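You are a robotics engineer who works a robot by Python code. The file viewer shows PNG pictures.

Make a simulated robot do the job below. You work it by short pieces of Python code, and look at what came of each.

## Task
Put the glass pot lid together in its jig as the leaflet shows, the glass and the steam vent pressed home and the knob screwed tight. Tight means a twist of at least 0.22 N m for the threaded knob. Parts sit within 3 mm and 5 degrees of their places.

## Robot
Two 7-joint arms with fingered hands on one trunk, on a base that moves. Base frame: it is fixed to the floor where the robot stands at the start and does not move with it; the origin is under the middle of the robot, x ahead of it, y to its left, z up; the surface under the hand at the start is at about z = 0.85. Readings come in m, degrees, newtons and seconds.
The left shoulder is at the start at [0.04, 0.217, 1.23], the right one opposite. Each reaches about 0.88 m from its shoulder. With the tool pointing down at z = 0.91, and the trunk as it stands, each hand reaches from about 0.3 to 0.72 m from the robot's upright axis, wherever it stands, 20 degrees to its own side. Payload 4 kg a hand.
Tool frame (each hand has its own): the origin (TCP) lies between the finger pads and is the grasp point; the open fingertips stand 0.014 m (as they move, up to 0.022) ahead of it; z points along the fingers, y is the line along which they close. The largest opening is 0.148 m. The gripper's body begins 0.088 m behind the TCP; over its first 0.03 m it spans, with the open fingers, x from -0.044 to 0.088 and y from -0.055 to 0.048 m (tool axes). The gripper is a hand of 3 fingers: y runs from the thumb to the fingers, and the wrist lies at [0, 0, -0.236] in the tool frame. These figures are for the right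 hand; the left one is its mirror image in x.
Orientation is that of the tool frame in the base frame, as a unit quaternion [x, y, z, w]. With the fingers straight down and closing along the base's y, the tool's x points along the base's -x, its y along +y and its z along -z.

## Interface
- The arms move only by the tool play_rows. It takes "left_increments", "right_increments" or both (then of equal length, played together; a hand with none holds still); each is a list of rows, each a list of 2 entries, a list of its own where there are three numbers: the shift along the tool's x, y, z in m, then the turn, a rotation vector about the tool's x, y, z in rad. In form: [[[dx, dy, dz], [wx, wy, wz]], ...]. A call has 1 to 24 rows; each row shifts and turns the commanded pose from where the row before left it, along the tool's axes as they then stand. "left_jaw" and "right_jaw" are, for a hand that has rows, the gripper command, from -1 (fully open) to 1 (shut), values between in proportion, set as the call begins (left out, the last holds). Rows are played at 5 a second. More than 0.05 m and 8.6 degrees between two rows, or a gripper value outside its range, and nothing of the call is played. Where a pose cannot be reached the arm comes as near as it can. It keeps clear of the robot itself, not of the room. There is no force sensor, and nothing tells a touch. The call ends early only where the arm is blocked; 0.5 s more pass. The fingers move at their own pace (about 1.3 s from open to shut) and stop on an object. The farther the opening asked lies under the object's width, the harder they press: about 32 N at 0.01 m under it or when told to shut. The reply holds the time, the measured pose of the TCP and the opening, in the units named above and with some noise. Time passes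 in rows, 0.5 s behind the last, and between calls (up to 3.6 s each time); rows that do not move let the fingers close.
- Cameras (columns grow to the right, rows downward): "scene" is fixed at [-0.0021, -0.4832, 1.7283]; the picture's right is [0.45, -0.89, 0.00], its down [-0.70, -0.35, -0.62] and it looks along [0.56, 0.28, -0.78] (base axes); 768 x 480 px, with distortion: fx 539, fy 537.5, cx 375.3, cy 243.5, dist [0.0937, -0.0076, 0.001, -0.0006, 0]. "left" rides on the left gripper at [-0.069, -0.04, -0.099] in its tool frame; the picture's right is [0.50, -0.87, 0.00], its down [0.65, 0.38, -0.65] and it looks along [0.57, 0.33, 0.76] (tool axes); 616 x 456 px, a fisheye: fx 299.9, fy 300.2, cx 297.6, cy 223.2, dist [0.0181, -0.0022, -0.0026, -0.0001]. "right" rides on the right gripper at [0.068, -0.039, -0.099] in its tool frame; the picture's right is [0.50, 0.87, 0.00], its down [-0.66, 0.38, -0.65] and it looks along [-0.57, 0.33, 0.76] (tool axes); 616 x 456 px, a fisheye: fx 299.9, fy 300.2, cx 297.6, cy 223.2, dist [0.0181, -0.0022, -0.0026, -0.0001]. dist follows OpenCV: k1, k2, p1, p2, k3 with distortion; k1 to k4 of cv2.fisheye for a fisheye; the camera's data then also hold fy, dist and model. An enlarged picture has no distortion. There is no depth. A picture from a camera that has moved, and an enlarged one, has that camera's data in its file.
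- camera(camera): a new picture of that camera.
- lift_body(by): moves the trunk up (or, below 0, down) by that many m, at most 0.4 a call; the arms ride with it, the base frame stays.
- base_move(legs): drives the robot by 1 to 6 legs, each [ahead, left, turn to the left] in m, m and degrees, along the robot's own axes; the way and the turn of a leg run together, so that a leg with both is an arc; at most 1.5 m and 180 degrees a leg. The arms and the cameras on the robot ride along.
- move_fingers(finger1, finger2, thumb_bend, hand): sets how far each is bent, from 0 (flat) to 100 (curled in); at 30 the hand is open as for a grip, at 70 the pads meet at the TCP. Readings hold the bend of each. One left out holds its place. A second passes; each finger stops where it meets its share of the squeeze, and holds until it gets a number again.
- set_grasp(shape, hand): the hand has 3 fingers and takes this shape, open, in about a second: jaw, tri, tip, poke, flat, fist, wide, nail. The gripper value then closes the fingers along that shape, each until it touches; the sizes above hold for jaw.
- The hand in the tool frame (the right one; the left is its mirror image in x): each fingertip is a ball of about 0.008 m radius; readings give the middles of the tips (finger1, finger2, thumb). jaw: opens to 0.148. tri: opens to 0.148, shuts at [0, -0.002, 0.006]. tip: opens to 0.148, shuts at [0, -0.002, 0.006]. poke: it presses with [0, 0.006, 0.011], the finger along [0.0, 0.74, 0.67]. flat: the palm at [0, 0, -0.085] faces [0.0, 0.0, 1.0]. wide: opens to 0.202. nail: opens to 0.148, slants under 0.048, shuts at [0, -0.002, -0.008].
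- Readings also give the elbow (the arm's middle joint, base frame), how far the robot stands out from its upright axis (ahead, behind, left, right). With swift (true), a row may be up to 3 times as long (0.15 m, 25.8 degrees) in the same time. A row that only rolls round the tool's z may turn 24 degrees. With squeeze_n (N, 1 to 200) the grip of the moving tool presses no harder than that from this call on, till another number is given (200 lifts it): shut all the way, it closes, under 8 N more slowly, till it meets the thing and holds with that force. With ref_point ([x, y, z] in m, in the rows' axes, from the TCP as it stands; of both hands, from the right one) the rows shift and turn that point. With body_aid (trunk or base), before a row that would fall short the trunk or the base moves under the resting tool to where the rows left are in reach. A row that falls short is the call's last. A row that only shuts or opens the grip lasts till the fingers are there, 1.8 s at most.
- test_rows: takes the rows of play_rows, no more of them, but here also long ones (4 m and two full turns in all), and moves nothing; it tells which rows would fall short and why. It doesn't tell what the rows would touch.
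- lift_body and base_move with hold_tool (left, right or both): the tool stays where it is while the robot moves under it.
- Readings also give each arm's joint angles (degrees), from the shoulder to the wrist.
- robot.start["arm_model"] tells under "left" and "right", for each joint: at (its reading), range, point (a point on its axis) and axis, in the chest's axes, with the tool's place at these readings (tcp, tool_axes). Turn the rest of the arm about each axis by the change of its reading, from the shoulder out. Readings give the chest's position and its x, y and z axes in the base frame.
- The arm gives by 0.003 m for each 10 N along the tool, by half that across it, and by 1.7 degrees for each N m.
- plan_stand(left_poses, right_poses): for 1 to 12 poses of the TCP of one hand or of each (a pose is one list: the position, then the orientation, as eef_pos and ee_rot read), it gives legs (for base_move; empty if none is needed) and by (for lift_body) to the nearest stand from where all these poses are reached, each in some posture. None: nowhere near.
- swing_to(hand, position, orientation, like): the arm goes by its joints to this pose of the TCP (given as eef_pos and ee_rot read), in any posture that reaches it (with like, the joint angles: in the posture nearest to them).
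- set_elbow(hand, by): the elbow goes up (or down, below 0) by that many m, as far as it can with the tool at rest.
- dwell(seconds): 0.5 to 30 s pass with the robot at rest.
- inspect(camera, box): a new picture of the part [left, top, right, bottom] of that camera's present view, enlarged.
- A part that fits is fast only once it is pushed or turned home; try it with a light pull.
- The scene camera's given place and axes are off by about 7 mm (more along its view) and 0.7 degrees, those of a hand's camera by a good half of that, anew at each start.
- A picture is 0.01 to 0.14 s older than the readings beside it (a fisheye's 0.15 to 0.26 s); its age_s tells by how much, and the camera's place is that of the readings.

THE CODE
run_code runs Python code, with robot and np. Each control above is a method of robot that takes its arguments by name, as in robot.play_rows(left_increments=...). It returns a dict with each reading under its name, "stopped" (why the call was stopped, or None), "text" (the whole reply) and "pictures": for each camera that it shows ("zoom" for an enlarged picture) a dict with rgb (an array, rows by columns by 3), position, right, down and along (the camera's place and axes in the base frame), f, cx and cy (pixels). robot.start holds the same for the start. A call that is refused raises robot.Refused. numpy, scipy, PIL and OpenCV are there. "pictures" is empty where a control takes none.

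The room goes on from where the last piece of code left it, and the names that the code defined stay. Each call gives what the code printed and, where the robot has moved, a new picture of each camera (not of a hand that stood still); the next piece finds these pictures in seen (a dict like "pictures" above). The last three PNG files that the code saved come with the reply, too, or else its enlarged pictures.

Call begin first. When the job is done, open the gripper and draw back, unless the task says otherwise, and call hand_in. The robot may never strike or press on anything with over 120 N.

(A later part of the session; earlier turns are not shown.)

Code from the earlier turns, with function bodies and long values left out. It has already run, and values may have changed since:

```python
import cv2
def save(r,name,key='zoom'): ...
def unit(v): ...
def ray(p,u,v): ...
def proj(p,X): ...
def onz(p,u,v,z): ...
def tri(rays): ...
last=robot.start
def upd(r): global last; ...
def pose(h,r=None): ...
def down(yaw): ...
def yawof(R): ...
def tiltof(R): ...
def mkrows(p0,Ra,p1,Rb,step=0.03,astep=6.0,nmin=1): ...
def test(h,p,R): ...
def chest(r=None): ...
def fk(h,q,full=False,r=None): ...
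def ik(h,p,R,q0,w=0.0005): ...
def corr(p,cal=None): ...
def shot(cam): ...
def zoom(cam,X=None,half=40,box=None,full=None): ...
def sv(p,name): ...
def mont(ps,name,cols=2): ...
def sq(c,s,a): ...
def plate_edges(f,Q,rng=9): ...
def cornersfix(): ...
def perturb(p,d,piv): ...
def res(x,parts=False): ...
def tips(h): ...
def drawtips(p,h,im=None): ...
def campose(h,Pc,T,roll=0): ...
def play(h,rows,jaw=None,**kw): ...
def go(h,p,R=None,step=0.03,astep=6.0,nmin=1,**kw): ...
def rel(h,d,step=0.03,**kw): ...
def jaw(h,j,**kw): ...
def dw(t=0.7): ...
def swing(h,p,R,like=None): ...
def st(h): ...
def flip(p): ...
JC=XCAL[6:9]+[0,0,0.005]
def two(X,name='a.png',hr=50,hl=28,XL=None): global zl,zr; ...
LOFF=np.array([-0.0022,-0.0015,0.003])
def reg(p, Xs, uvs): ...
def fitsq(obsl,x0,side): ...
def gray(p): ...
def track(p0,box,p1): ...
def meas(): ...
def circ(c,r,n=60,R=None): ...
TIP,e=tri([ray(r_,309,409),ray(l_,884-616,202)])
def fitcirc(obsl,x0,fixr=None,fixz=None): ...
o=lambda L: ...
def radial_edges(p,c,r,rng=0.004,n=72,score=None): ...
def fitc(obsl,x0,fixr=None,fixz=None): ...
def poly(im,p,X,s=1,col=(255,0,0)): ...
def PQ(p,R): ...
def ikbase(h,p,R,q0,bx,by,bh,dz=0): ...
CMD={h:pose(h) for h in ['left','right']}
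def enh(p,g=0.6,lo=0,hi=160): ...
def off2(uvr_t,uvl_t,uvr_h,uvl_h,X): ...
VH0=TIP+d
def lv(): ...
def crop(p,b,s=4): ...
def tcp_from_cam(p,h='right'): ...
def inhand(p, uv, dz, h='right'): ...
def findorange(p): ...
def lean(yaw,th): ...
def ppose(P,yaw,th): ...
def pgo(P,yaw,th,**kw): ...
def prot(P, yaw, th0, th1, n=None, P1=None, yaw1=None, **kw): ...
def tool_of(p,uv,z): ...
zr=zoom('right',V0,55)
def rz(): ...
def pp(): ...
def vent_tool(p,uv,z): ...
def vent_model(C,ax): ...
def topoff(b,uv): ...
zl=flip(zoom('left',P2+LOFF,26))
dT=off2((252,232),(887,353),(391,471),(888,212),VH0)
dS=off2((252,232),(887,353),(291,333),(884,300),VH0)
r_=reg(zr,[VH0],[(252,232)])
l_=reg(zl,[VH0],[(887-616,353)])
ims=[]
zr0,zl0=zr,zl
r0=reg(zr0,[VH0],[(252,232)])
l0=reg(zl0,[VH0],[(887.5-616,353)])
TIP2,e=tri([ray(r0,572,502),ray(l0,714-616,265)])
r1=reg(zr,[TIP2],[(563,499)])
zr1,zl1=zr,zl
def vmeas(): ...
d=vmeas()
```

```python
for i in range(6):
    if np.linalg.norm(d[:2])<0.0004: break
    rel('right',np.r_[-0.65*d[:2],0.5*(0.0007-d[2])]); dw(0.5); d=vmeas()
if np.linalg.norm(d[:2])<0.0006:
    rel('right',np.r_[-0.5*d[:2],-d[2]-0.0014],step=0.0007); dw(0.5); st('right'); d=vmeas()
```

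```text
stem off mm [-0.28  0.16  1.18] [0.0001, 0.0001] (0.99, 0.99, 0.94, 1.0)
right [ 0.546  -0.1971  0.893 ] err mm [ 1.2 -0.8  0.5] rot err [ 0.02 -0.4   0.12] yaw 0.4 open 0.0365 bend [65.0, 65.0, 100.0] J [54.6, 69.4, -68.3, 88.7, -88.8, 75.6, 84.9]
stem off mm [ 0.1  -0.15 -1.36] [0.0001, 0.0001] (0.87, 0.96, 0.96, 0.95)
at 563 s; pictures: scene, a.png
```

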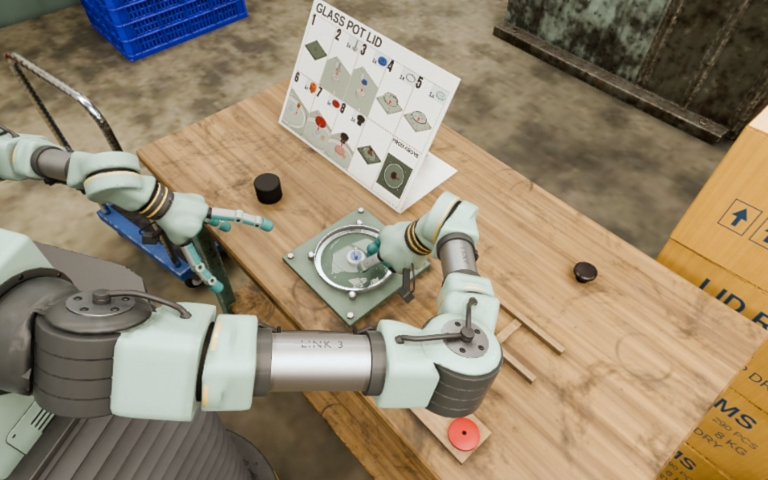

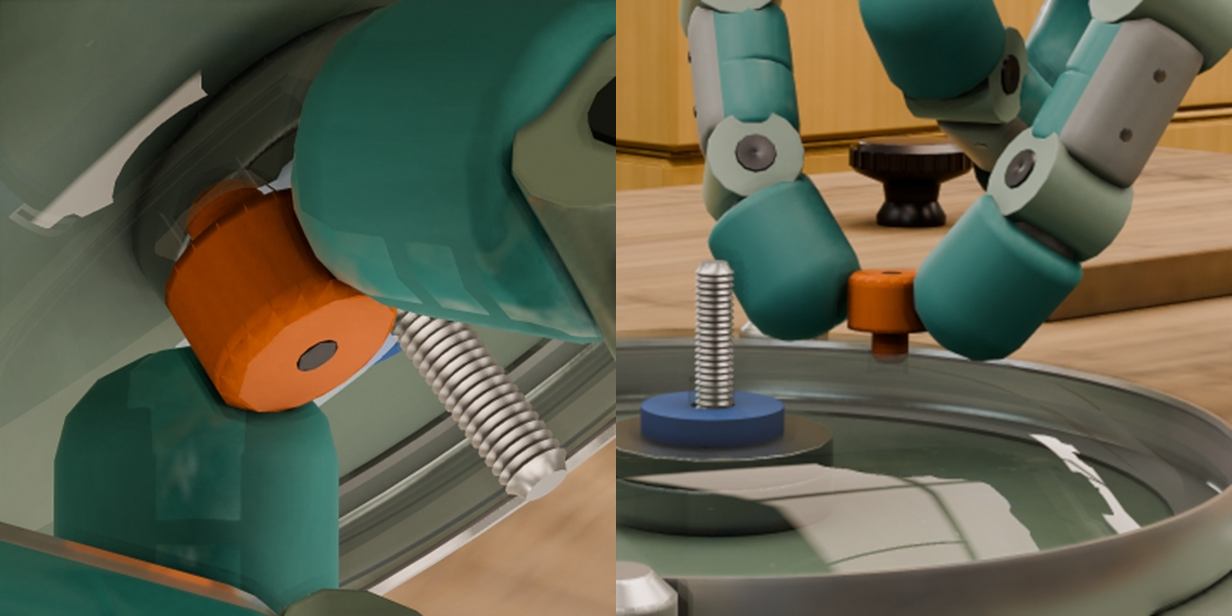

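```python
rel('right',[0,0,-0.0014],step=0.0007); dw(0.5); st('right'); d=vmeas(); mont([zr,zl],'b.png')
upd(robot.move_fingers(hand='right',finger1=63.5,finger2=63.5)); dw(1); d=vmeas()
```

```text
right [ 0.5453 -0.1976  0.8923] err mm [ 0.5 -1.3  1.2] rot err [-0.09  0.11  0.03] yaw -0.0 open 0.0363 bend [65.0, 64.0, 100.0] J [54.7, 69.4, -68.3, 88.6, -88.8, 75.9, 85.1]
stem off mm [-0.01 -0.27 -1.53] [0.0001, 0.0001] (0.87, 0.95, 0.94, 0.96)
stem off mm [-0.17  0.33 -4.82] [0.0005, 0.0005] (0.84, 0.72, 0.88, 0.77)
at 566 s; pictures: scene, b.png, a.png
```

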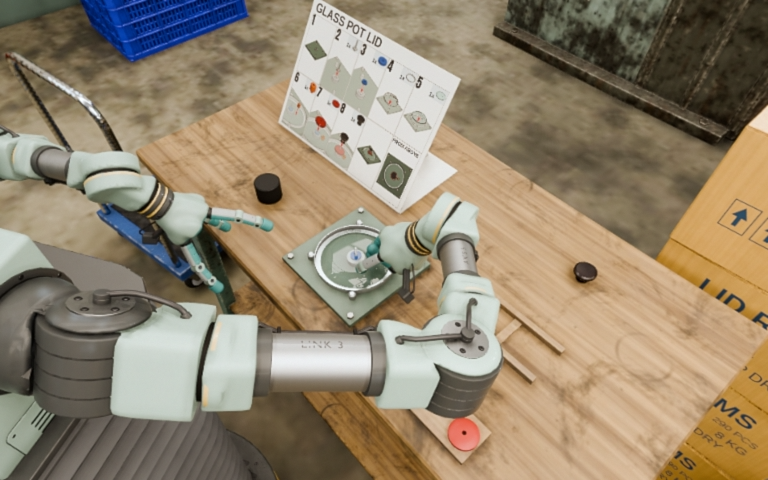

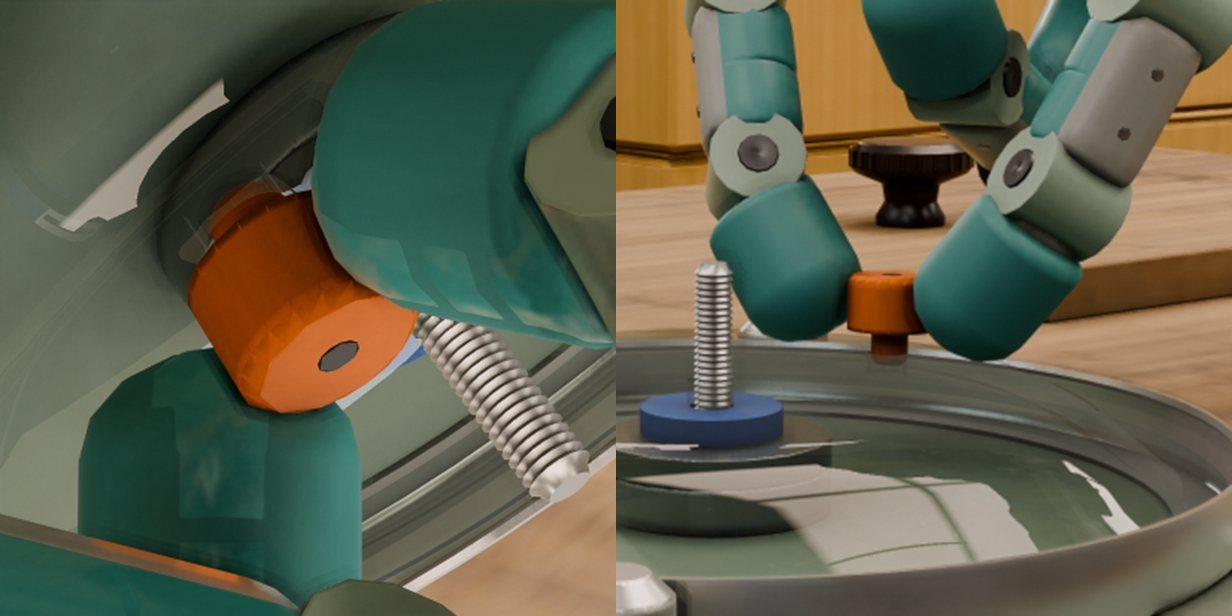

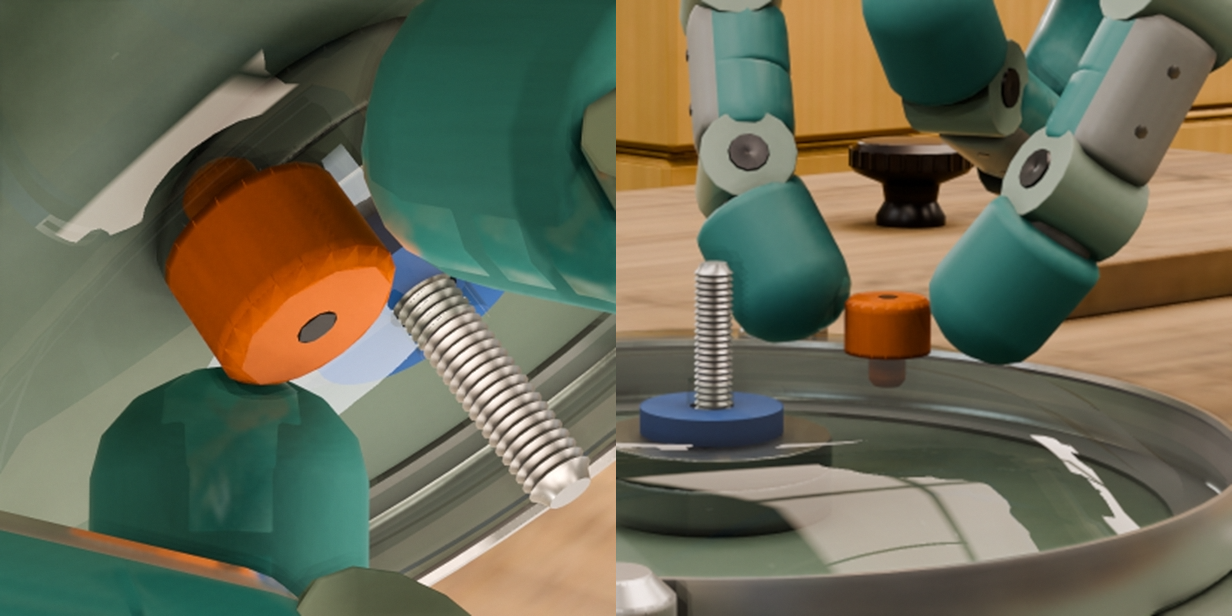

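```python
rel('right',[0,0,0.045],step=0.008); P1=pp(); prot(P1,0,35,0,n=7)
upd(robot.set_grasp(shape='poke',hand='right')); dw(1.5); print(last['right_fingertips'],last['right_bend'])
go('right',[VH0[0],VH0[1]-0.004,0.915],0,step=0.008,squeeze_n=200); dw(); st('right')
two(VH0+[0,0,0.012],hr=55,hl=30);
```

```text
[[0.0175, 0.0099, -0.0325], [-0.0162, 0.0087, -0.0322], [0.0003, 0.0, 0.0061]] [78.0, 78.0, 90.0]
right [ 0.5474 -0.1916  0.9156] err mm [ 0.7 -0.9  0.6] rot err [0.   0.23 0.11] yaw 0.1 open 0.0002 bend [78.0, 78.0, 90.0] J [73.9, 60.2, -82.1, 102.8, -131.6, 103.7, 109.7]
at 575 s; pictures: scene, right, a.png
```

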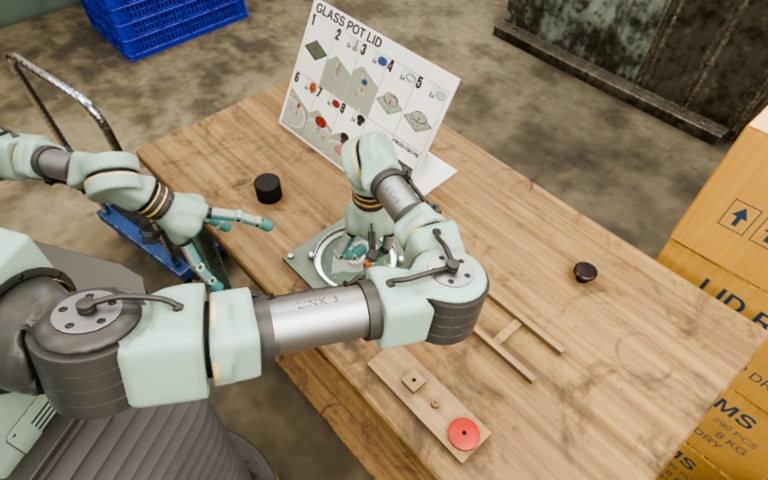

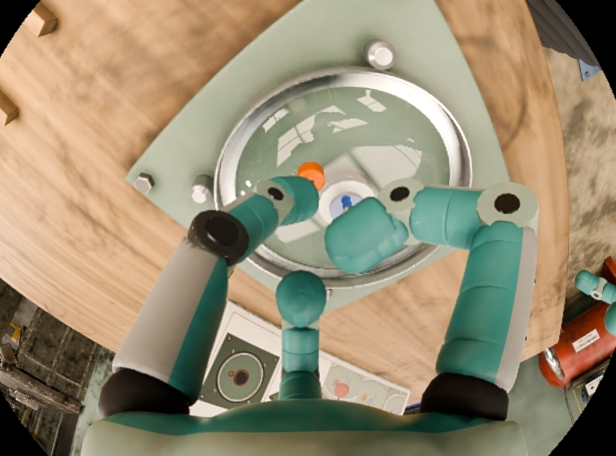

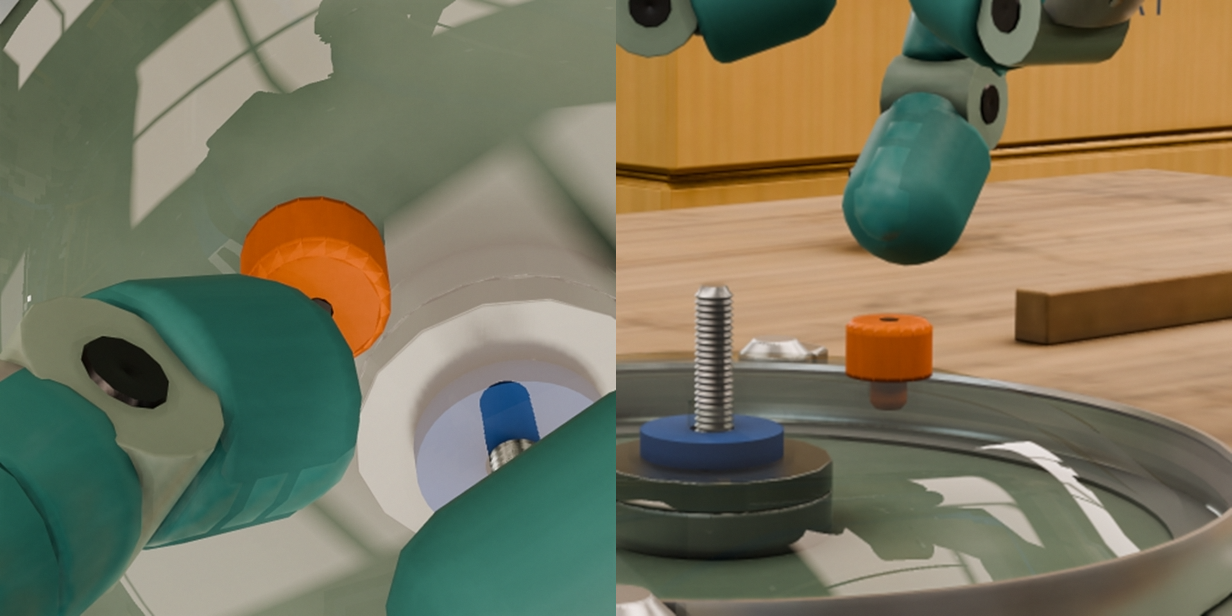

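```python
go('right',[VH0[0]-0.0003,VH0[1]+0.0025,0.909],0,step=0.003); dw(0.5); st('right'); two(VH0+[0,0,0.012],hr=55,hl=30); ims=[zl]
for z in [0.904,0.9005,0.8975]:
    go('right',[VH0[0]-0.0003,VH0[1]+0.0025,z],0,step=0.0012); dw(0.7); st('right'); print(last['right_fingertips'][2]); two(VH0+[0,0,0.012],hr=55,hl=30); ims.append(zl)
go('right',[VH0[0]-0.0003,VH0[1]+0.0025,0.925],0,step=0.004); dw(0.5); two(VH0+[0,0,0.012],hr=55,hl=30); ims.append(zl)
mont([p['rgb'][180:480,60:400] for p in ims],'b.png',3)
```

```text
right [ 0.5472 -0.184   0.9103] err mm [0.8 0.2 1.3] rot err [0.   0.23 0.11] yaw 0.1 open 0.0002 bend [78.0, 78.0, 90.0] J [73.3, 59.2, -82.1, 102.6, -132.0, 103.2, 110.7]
right [ 0.5469 -0.1851  0.9056] err mm [ 0.5 -0.9  1.6] rot err [0.   0.23 0.11] yaw 0.1 open 0.0002 bend [78.0, 78.0, 90.0] J [72.7, 59.2, -82.1, 102.5, -132.2, 102.6, 110.9]
[0.0001, 0.0013, 0.0058]
right [ 0.5474 -0.1855  0.9057] err mm [ 1.  -1.3  5.2] rot err [0.11 0.   0.  ] yaw -0.0 open 0.0002 bend [78.0, 78.0, 90.0] J [72.5, 59.2, -82.0, 102.3, -132.2, 102.3, 110.8]
[0.0002, 0.0007, 0.0056]
right [ 0.5475 -0.1854  0.9058] err mm [ 1.1 -1.2  8.3] rot err [ 0.11 -0.11 -0.11] yaw -0.1 open 0.0002 bend [78.0, 78.0, 91.0] J [72.4, 59.2, -81.9, 102.1, -132.1, 102.2, 110.8]
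[0.0004, 0.0008, 0.006]
at 584 s; pictures: scene, right, a.png, b.png
```

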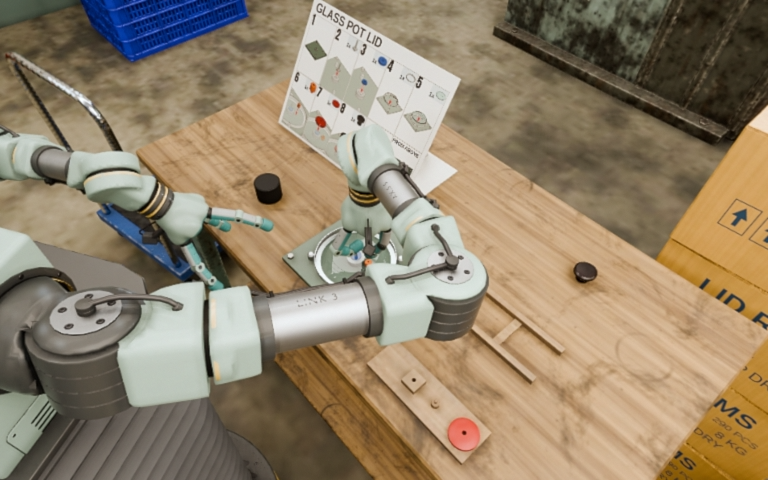

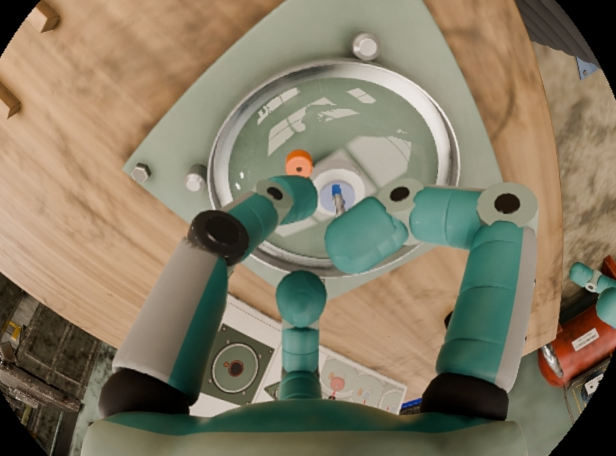

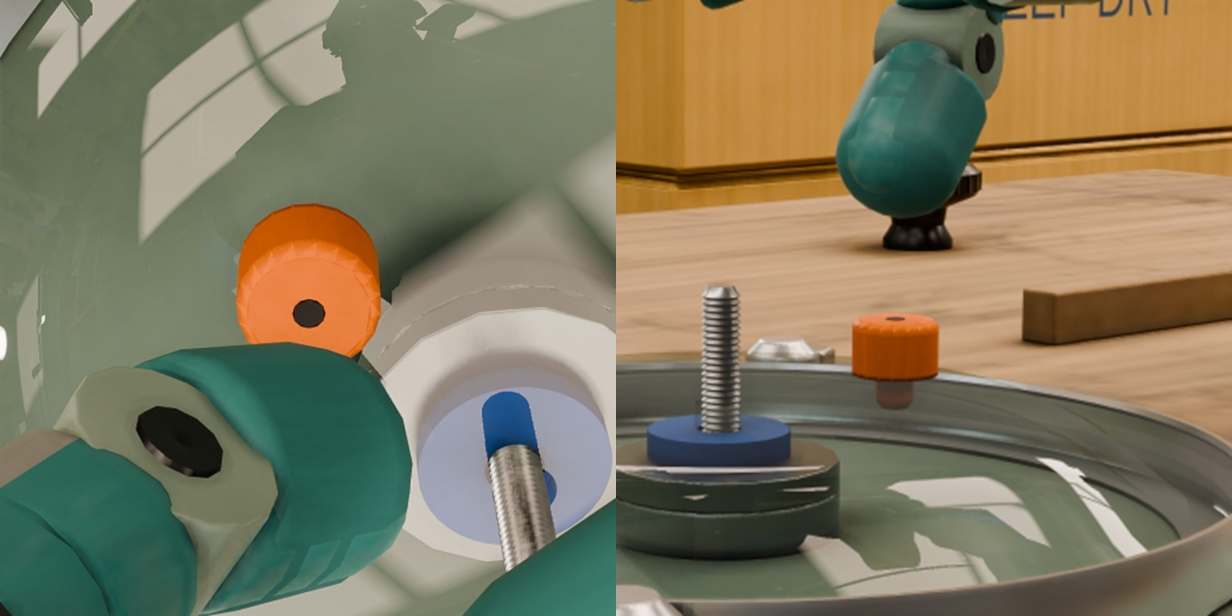

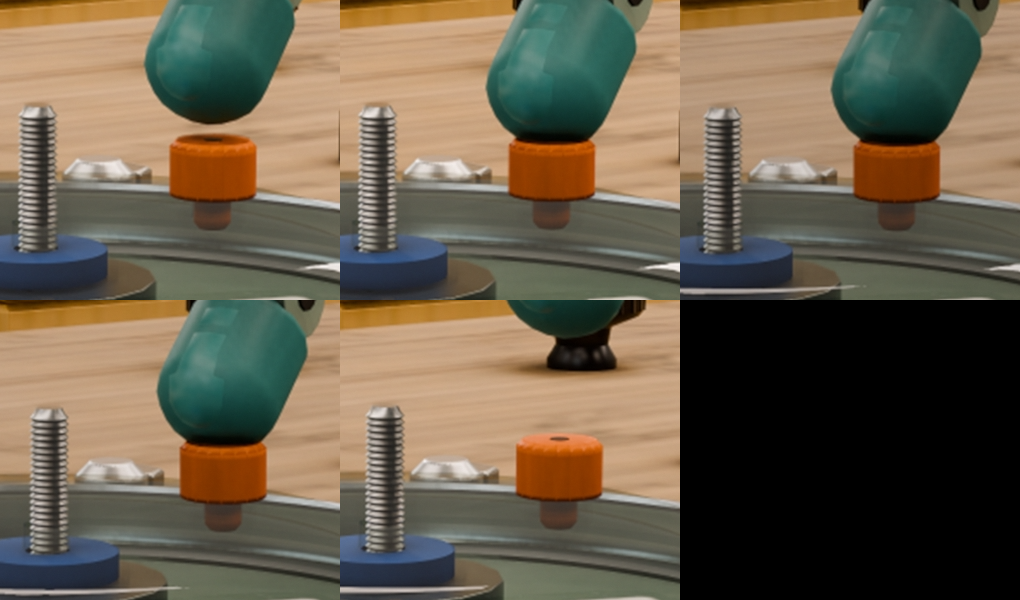

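```python
upd(robot.set_grasp(shape='jaw',hand='right')) if False else None
go('right',[VH0[0],VH0[1],0.95],0); upd(robot.set_grasp(shape='jaw',hand='right')); dw(1); jaw('right',0.72)
go('right',[VH0[0]-0.0003,VH0[1],0.905],0,step=0.008); go('right',[VH0[0]-0.0003,VH0[1],0.897],0,step=0.002); dw(0.5); st('right')
jaw('right',1.0,squeeze_n=5); dw(1); st('right'); print(last['right_fingertips'])
def wide_l(): return flip(zoom('left',box=LB2))
fl=shot('left'); u,v=proj(fl,VH0+LOFF+[-0.012,-0.004,-0.004]); LB2=[int(u-42),int(v-42),int(u+42),int(v+42)]
ims=[wide_l()]; rr=[zoom('right',VH0,60)]
rel('right',[0,0,0.0035],step=0.001); dw(0.5); st('right'); print(last['right_fingertips']); ims.append(wide_l()); rr.append(zoom('right',VH0,60))
mont(ims,'a.png'); mont(rr,'b.png')
```

```text
right [ 0.5471 -0.1875  0.897 ] err mm [ 0.7 -0.8 -0. ] rot err [0.11 0.11 0.  ] yaw -0.0 open 0.0199 bend [65.0, 65.0, 65.0] J [71.1, 59.2, -81.5, 102.0, -132.6, 101.7, 110.7]
right [ 0.547  -0.1878  0.8971] err mm [ 0.6 -1.1  0.1] rot err [0.11 0.11 0.  ] yaw -0.0 open 0.0077 bend [67.0, 68.0, 69.0] J [71.2, 59.2, -81.5, 102.0, -132.6, 101.8, 110.7]
[[0.0126, 0.0077, 0.0064], [-0.0103, 0.0072, 0.006], [-0.0003, -0.0105, 0.0055]]
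right [ 0.5481 -0.1876  0.8996] err mm [ 1.7 -0.9 -0.9] rot err [0.11 0.11 0.  ] yaw -0.0 open 0.0077 bend [67.0, 68.0, 69.0] J [71.6, 59.3, -81.5, 102.1, -132.5, 102.3, 110.5]
[[0.0126, 0.0077, 0.0064], [-0.0103, 0.0072, 0.006], [-0.0003, -0.0105, 0.0055]]
at 598 s; pictures: scene, right, a.png, b.png
```

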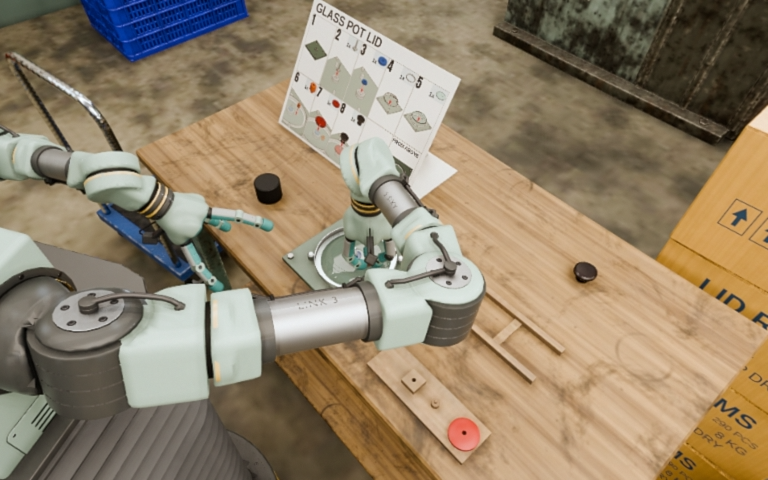

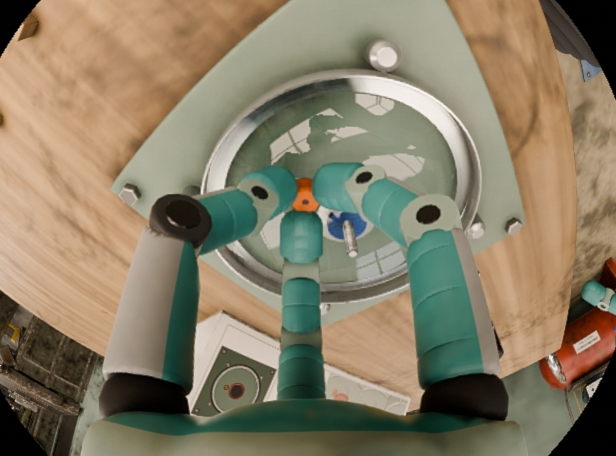

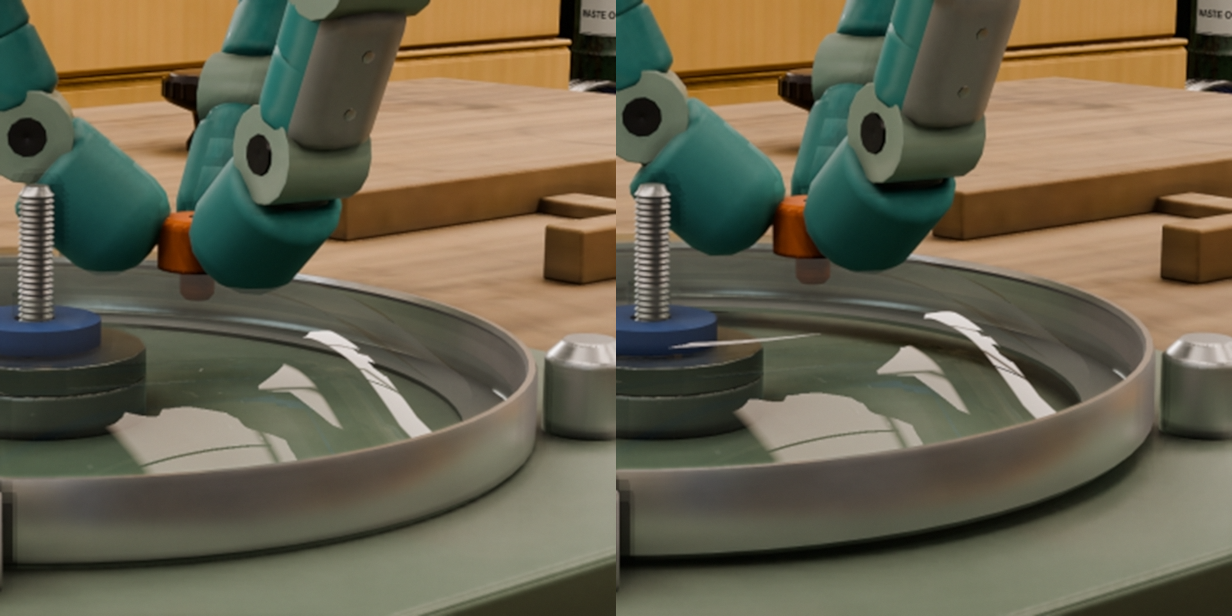

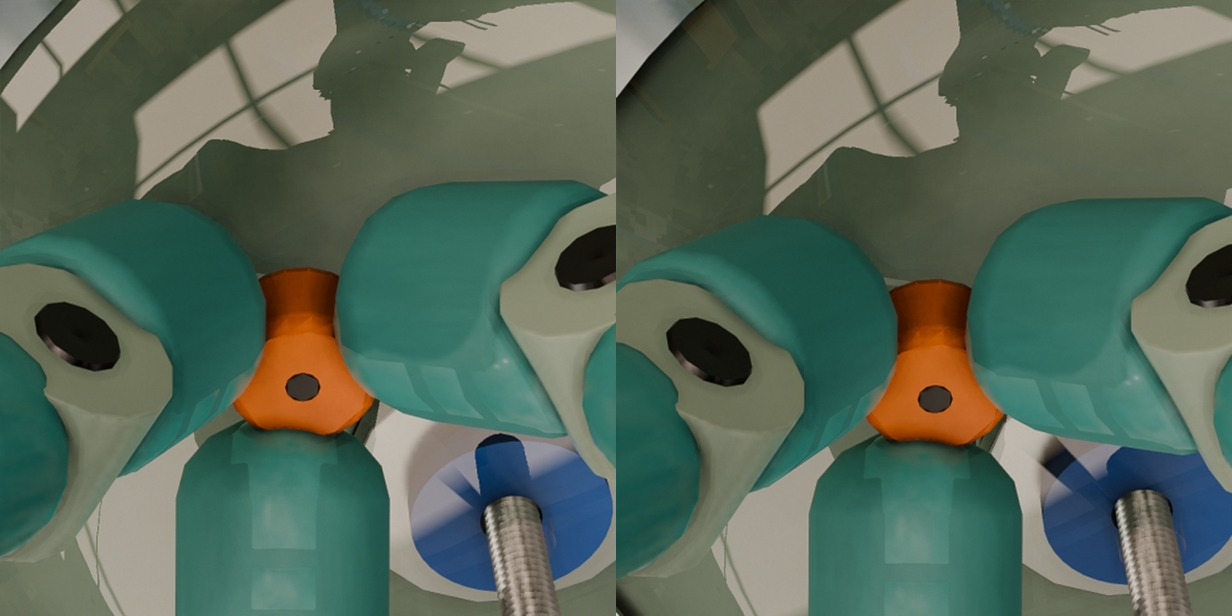

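```python
print(CMD['right'][0], pose('right')[0])
rel('right',[0,0,-0.0035],step=0.001)
jaw('right',0.7)
st('right')
rel('right',[0,0,0.05],step=0.01)
st('right')
```

```text
[ 0.5464 -0.1867  0.9005] [ 0.5481 -0.1876  0.8996]
right [ 0.5471 -0.1878  0.8974] err mm [ 0.7 -1.1  0.4] rot err [0.11 0.11 0.  ] yaw -0.0 open 0.0212 bend [64.0, 64.0, 65.0] J [71.1, 59.3, -81.4, 102.1, -132.6, 101.8, 110.7]
right [ 0.5462 -0.1869  0.9482] err mm [-0.2 -0.2  1.2] rot err [0.11 0.11 0.  ] yaw -0.0 open 0.0212 bend [64.0, 64.0, 65.0] J [77.3, 60.3, -81.0, 104.3, -131.6, 108.8, 108.4]
at 603 s; pictures: scene, right
```

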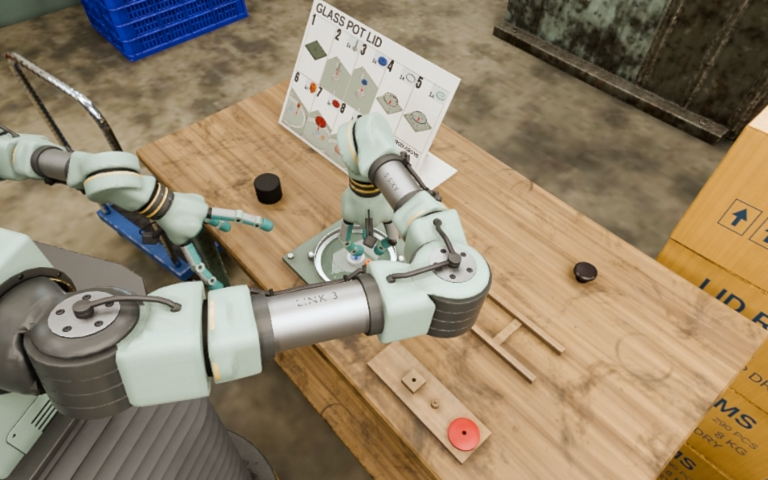

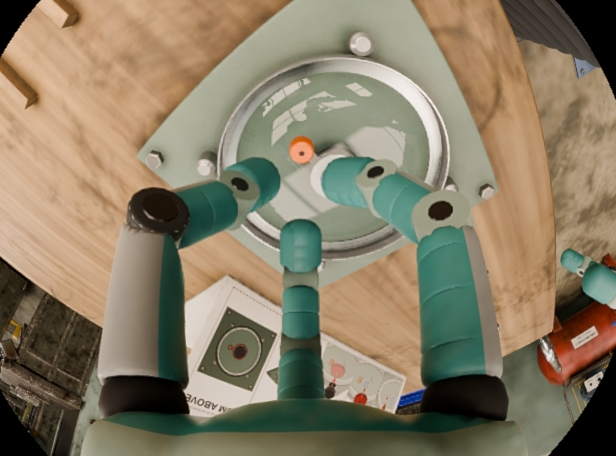

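```python
zl=flip(zoom('left',JC+LOFF,70)); 
print(CMD['right'])
go('right',[0.50,-0.26,0.97],0)
zs=zoom('scene',JC,45)
zl2=flip(zoom('left',JC+np.array([0,0,0.01])+LOFF,30))
mont([zl,zl2],'a.png'); sv(zs,'b.png')
for y in [0,39,-21,-51,69,99]:
    print(y,test('right',[0.3365,-0.4684,0.876],down(y)))
```

```text
(array([ 0.5464, -0.1867,  0.947 ]), Rotation.from_matrix(array([[-1.,  0.,  0.],
                            [ 0.,  1.,  0.],
                            [ 0.,  0., -1.]])))
0 every row is in reach
right fingertips at the last pose, as now bent (base frame): [[0.319, -0.462, 0.871], [0.353, -0.461, 0.871], [0.336, -0.49, 0.871]]
39 every row is in reach
right fingertips at the last pose, as now bent (base frame): [[0.317, -0.475, 0.871], [0.343, -0.452, 0.871], [0.348, -0.486, 0.871]]
-21 every row is in reach
right fingertips at the last pose, as now bent (base frame): [[0.323, -0.456, 0.871], [0.356, -0.468, 0.871], [0.329, -0.489, 0.871]]
-51 every row is in reach
right fingertips at the last pose, as now bent (base frame): [[0.332, -0.452, 0.871], [0.355, -0.478, 0.871], [0.321, -0.483, 0.871]]
69 every row is in reach
right fingertips at the last pose, as now bent (base frame): [[0.322, -0.484, 0.871], [0.333, -0.452, 0.871], [0.354, -0.478, 0.871]]
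99 every row is in reach
right fingertips at the last pose, as now bent (base frame): [[0.33, -0.489, 0.871], [0.324, -0.456, 0.871], [0.355, -0.468, 0.871]]
at 604 s; pictures: scene, right, a.png, b.png
```

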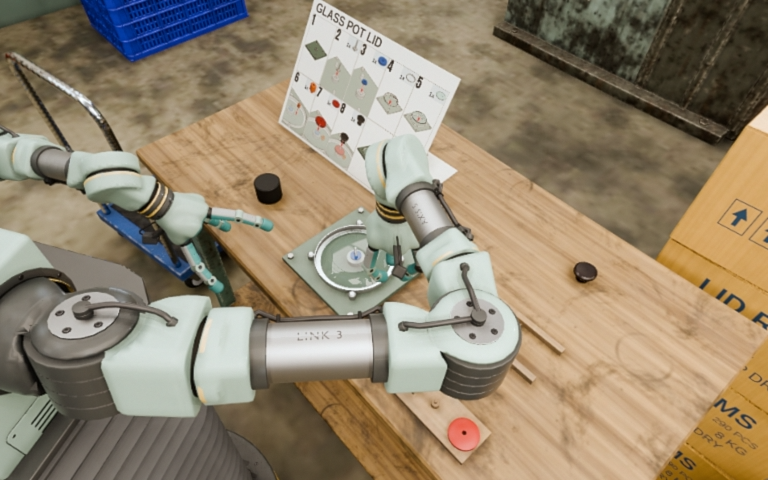

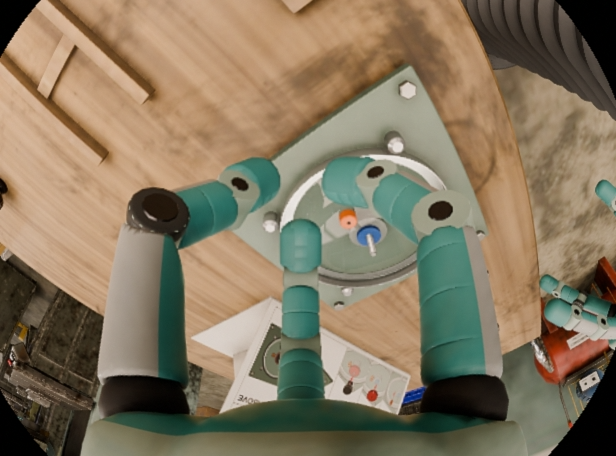

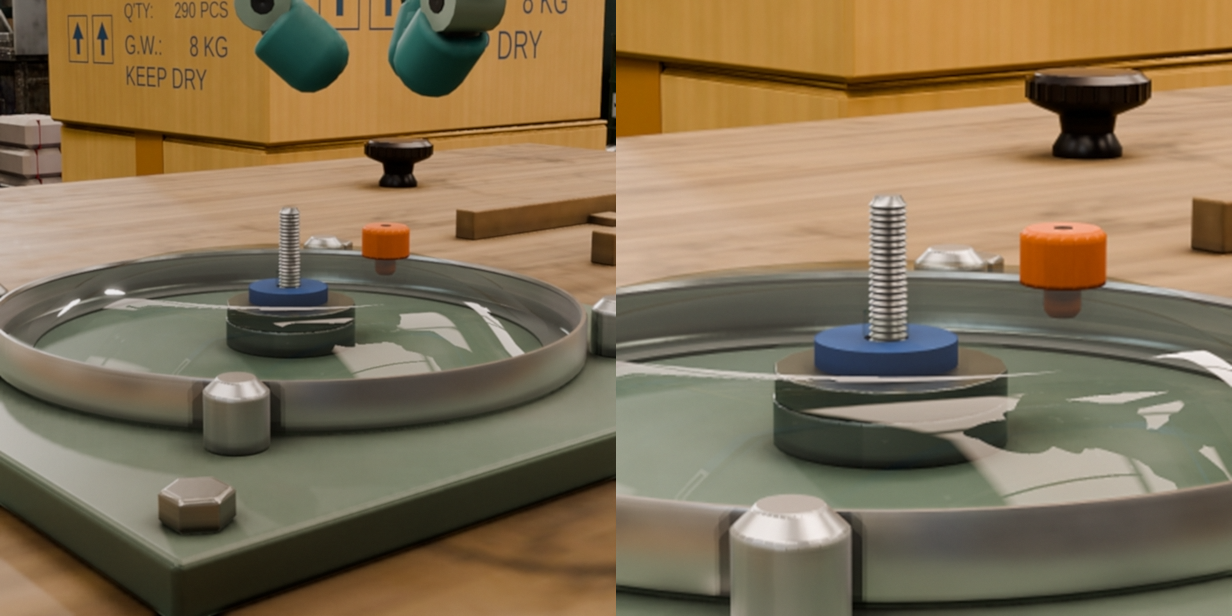

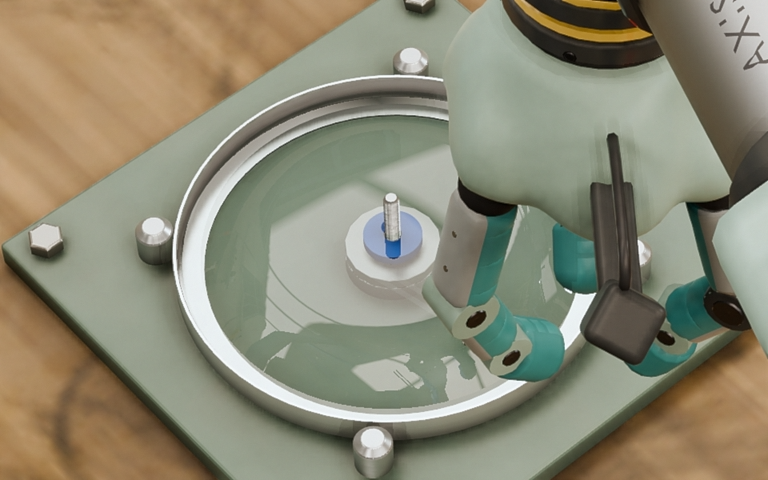

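```python
D0=np.array([0.3365,-0.4684,0.867])
go('right',[D0[0],D0[1],0.96],39,jaw=0.0)
go('right',[D0[0],D0[1],0.92],39)
dw(0.6); st('right')
d1=zoom('right',D0,70); sv(d1,'a.png')
s1=zoom('scene',D0,25); sv(s1,'b.png')
```

```text
right [ 0.336  -0.467   0.9197] err mm [-0.5  1.4 -0.3] rot err [-0.15  0.07  0.01] yaw 39.0 open 0.0744 bend [50.0, 50.0, 50.0] J [72.3, 109.6, -92.7, 112.0, -115.7, 82.6, 39.7]
at 608 s; pictures: scene, right, a.png, b.png
```

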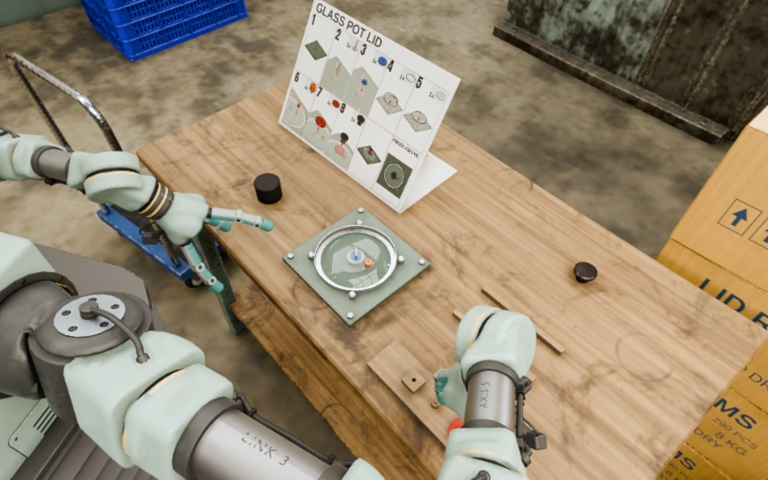

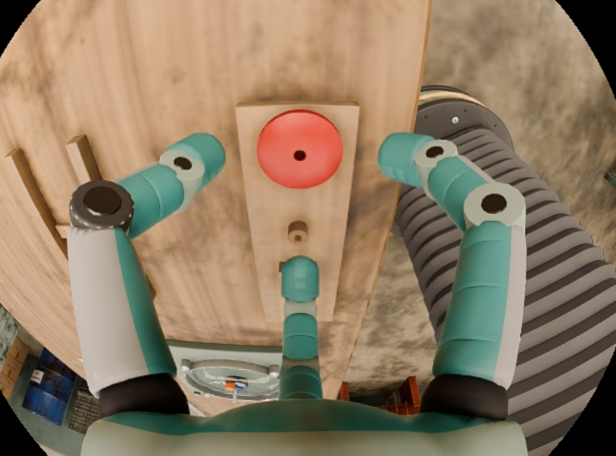

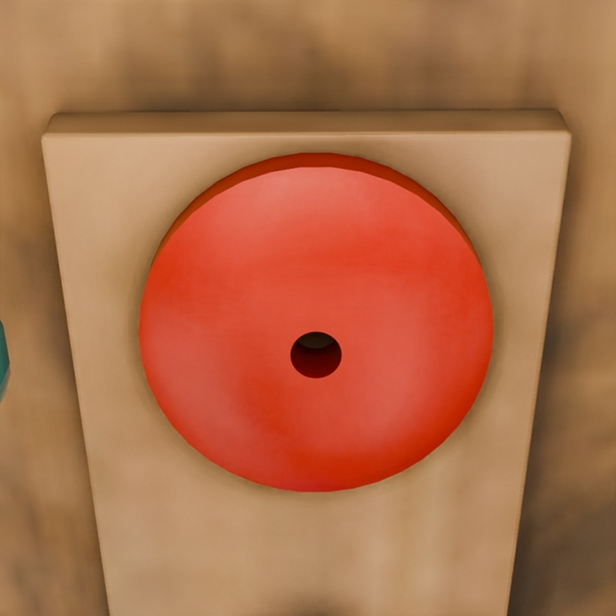

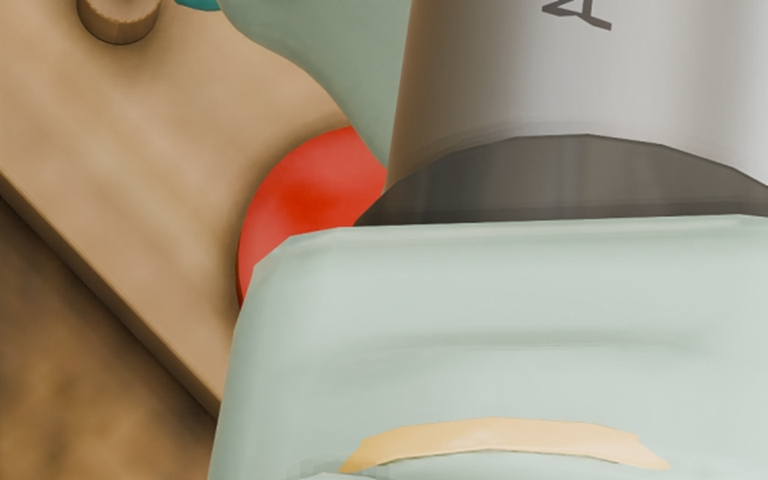

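```python
top=[(140,330),(150,270),(200,205),(260,174),(317,166),(380,176),(440,210),(483,275),(493,335),(470,412),(410,468),(317,492),(230,470),(165,412)]
for z in [0.864,0.865,0.866]:
    print(z,fitcirc([(d1,top)],[0.3365,-0.4684,z,0.025],fixz=z))
print('hole',[onz(d1,316,354.5,z).round(4) for z in (0.868,0.869,0.870)])
go('right',[D0[0],D0[1],0.97],39)
go('right',[0.53,-0.10,0.97],0)
ims=[]
r=upd(robot.set_grasp(shape='nail',hand='right')); print(r['text'])
for j in [0.2,0.35,0.45]:
    jaw('right',j); st('right'); print(np.array(last['right_fingertips']).round(4))
    ims.append(flip(zoom('left',np.array([0.53,-0.10,0.975])+LOFF,55)))
mont(ims,'a.png',3)
```

```text
0.864 (array([ 0.3363, -0.4643,  0.864 ,  0.0259]), array([-0.11,  0.2 ,  0.17,  0.07, -0.05, -0.02,  0.03, -0.26, -0.17,  0.2 ,  0.23,  0.11, -0.21, -0.19]))
0.865 (array([ 0.3361, -0.4648,  1.9049,  0.0258]), array([-0.11,  0.2 ,  0.17,  0.07, -0.05, -0.02,  0.03, -0.25, -0.17,  0.19,  0.23,  0.11, -0.21, -0.19]))
0.866 (array([ 0.3359, -0.4653,  1.9068,  0.0256]), array([-0.11,  0.2 ,  0.17,  0.07, -0.05, -0.02,  0.03, -0.25, -0.17,  0.19,  0.23,  0.11, -0.21, -0.19]))
hole [array([ 0.3363, -0.4648,  0.868 ]), array([ 0.3361, -0.4653,  0.869 ]), array([ 0.3359, -0.4658,  0.87  ])]
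clock: 612.9
left_eef_pos: [0.442, 0.0384, 0.9261]
left_ee_rot: [0.914, -0.23, 0.241, 0.231]
left_opening: 0.1477
left_shape: jaw
left_bend: [30.0, 30.0, 30.0]
left_fingertips: [[-0.0715, 0.0414, 0.006], [0.0705, 0.0414, 0.0051], [-0.0004, -0.0823, 0.0063]]
left_joint angles: [63.5, 18.3, -82.6, 121.8, -156.6, 80.9, 130.3]
left_elbow: [0.3284, 0.4388, 1.065]
right_eef_pos: [0.5307, -0.1022, 0.9692]
right_ee_rot: [0.001, 1.0, 0.002, 0.0]
right_opening: 0.1428
right_shape: nail
right_bend: [30.0, 30.0, 32.0]
right_fingertips: [[0.07, 0.0411, 0.0065], [-0.0711, 0.0409, 0.0057], [0.001, -0.0822, 0.0067]]
right_joint angles: [80.3, 51.1, -79.0, 109.6, -133.7, 116.6, 118.5]
right_elbow: [0.3935, -0.3453, 1.187]
trunk travel left (down, up): [-0.393, 0.112]
robot x, y, heading: [0.0266, 0.0817, 9.8]
stands out: [0.557, 0.276, 0.365, 0.555]
chest position: [0.0303, 0.0789, 1.2216]
chest axes: [[0.9855, 0.1694, -0.0043], [-0.1694, 0.9856, 0.0012], [0.0045, -0.0004, 1.0]]
right [ 0.5308 -0.1022  0.9692] err mm [ 0.8 -2.2 -0.8] rot err [ 0.23 -0.   -0.11] yaw -0.1 open 0.0591 bend [56.0, 56.0, 46.0] J [80.3, 51.1, -79.0, 109.6, -133.7, 116.6, 118.5]
[[ 0.0318  0.0197 -0.0014]
 [-0.0317  0.0178 -0.0022]
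 [ 0.0005 -0.0372 -0.0013]]
right [ 0.5308 -0.1022  0.9692] err mm [ 0.8 -2.2 -0.8] rot err [ 0.23 -0.   -0.11] yaw -0.1 open 0.0491 bend [61.0, 61.0, 49.0] J [80.3, 51.1, -79.0, 109.6, -133.7, 116.6, 118.5]
[[ 0.0281  0.0169 -0.0078]
 [-0.028   0.0155 -0.0081]
 [ 0.0008 -0.0318 -0.0081]]
right [ 0.5308 -0.1022  0.9692] err mm [ 0.8 -2.2 -0.8] rot err [ 0.23 -0.   -0.11] yaw -0.1 open 0.0404 bend [64.0, 63.0, 52.0] J [80.3, 51.1, -79.0, 109.6, -133.7, 116.6, 118.5]
[[ 0.0241  0.0142 -0.0079]
 [-0.0254  0.0138 -0.0078]
 [ 0.0003 -0.0289 -0.0078]]
at 620 s; pictures: scene, right, a.png
```

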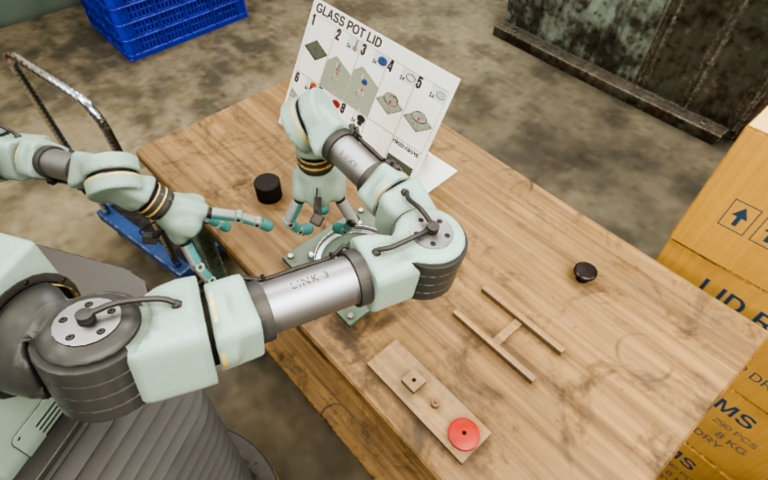

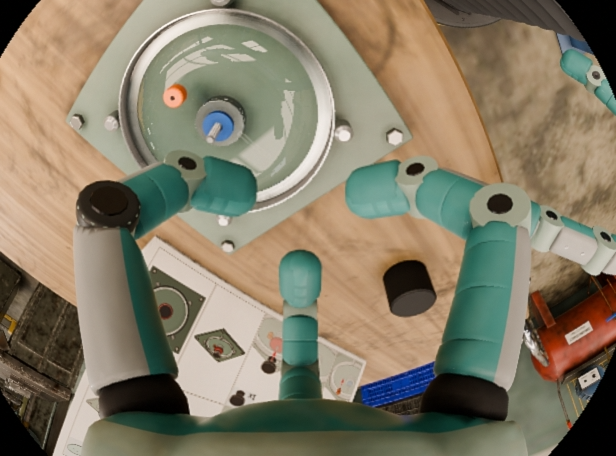

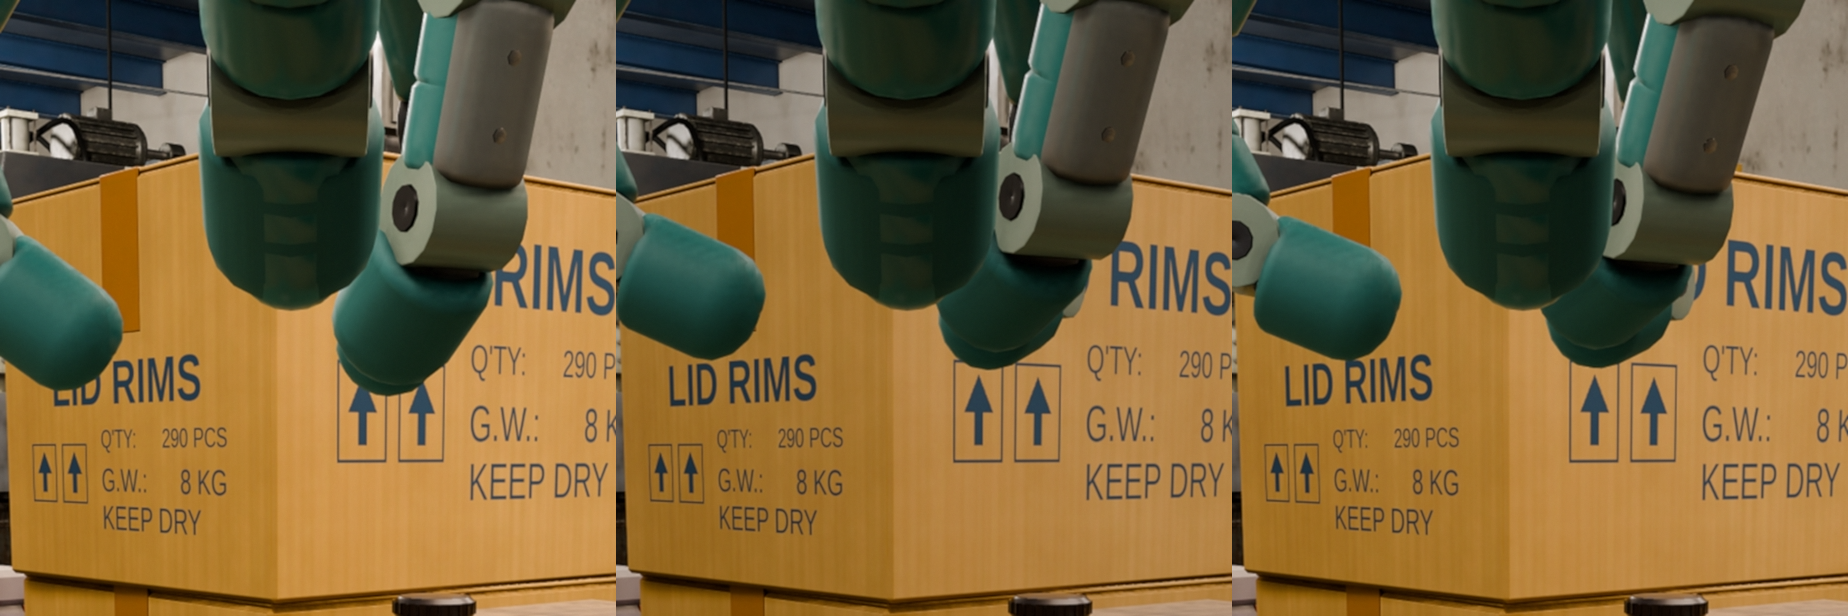

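```python
T=tips('right'); print(T)
a=flip(zoom('left',T[0]+LOFF,18)); b=flip(zoom('left',T[1]+LOFF,18)); c=flip(zoom('left',T[2]+LOFF,18))
mont([enh(a),enh(b),enh(c)] if False else [a,b,c],'a.png',3)
e=zoom('right',T[2],35); f_=zoom('right',T[0],35); mont([e,f_],'b.png')
```

```text
[[ 0.5067 -0.088   0.9772]
 [ 0.5562 -0.0885  0.9771]
 [ 0.5304 -0.1311  0.9769]]
at 620 s; pictures: a.png, b.png
```

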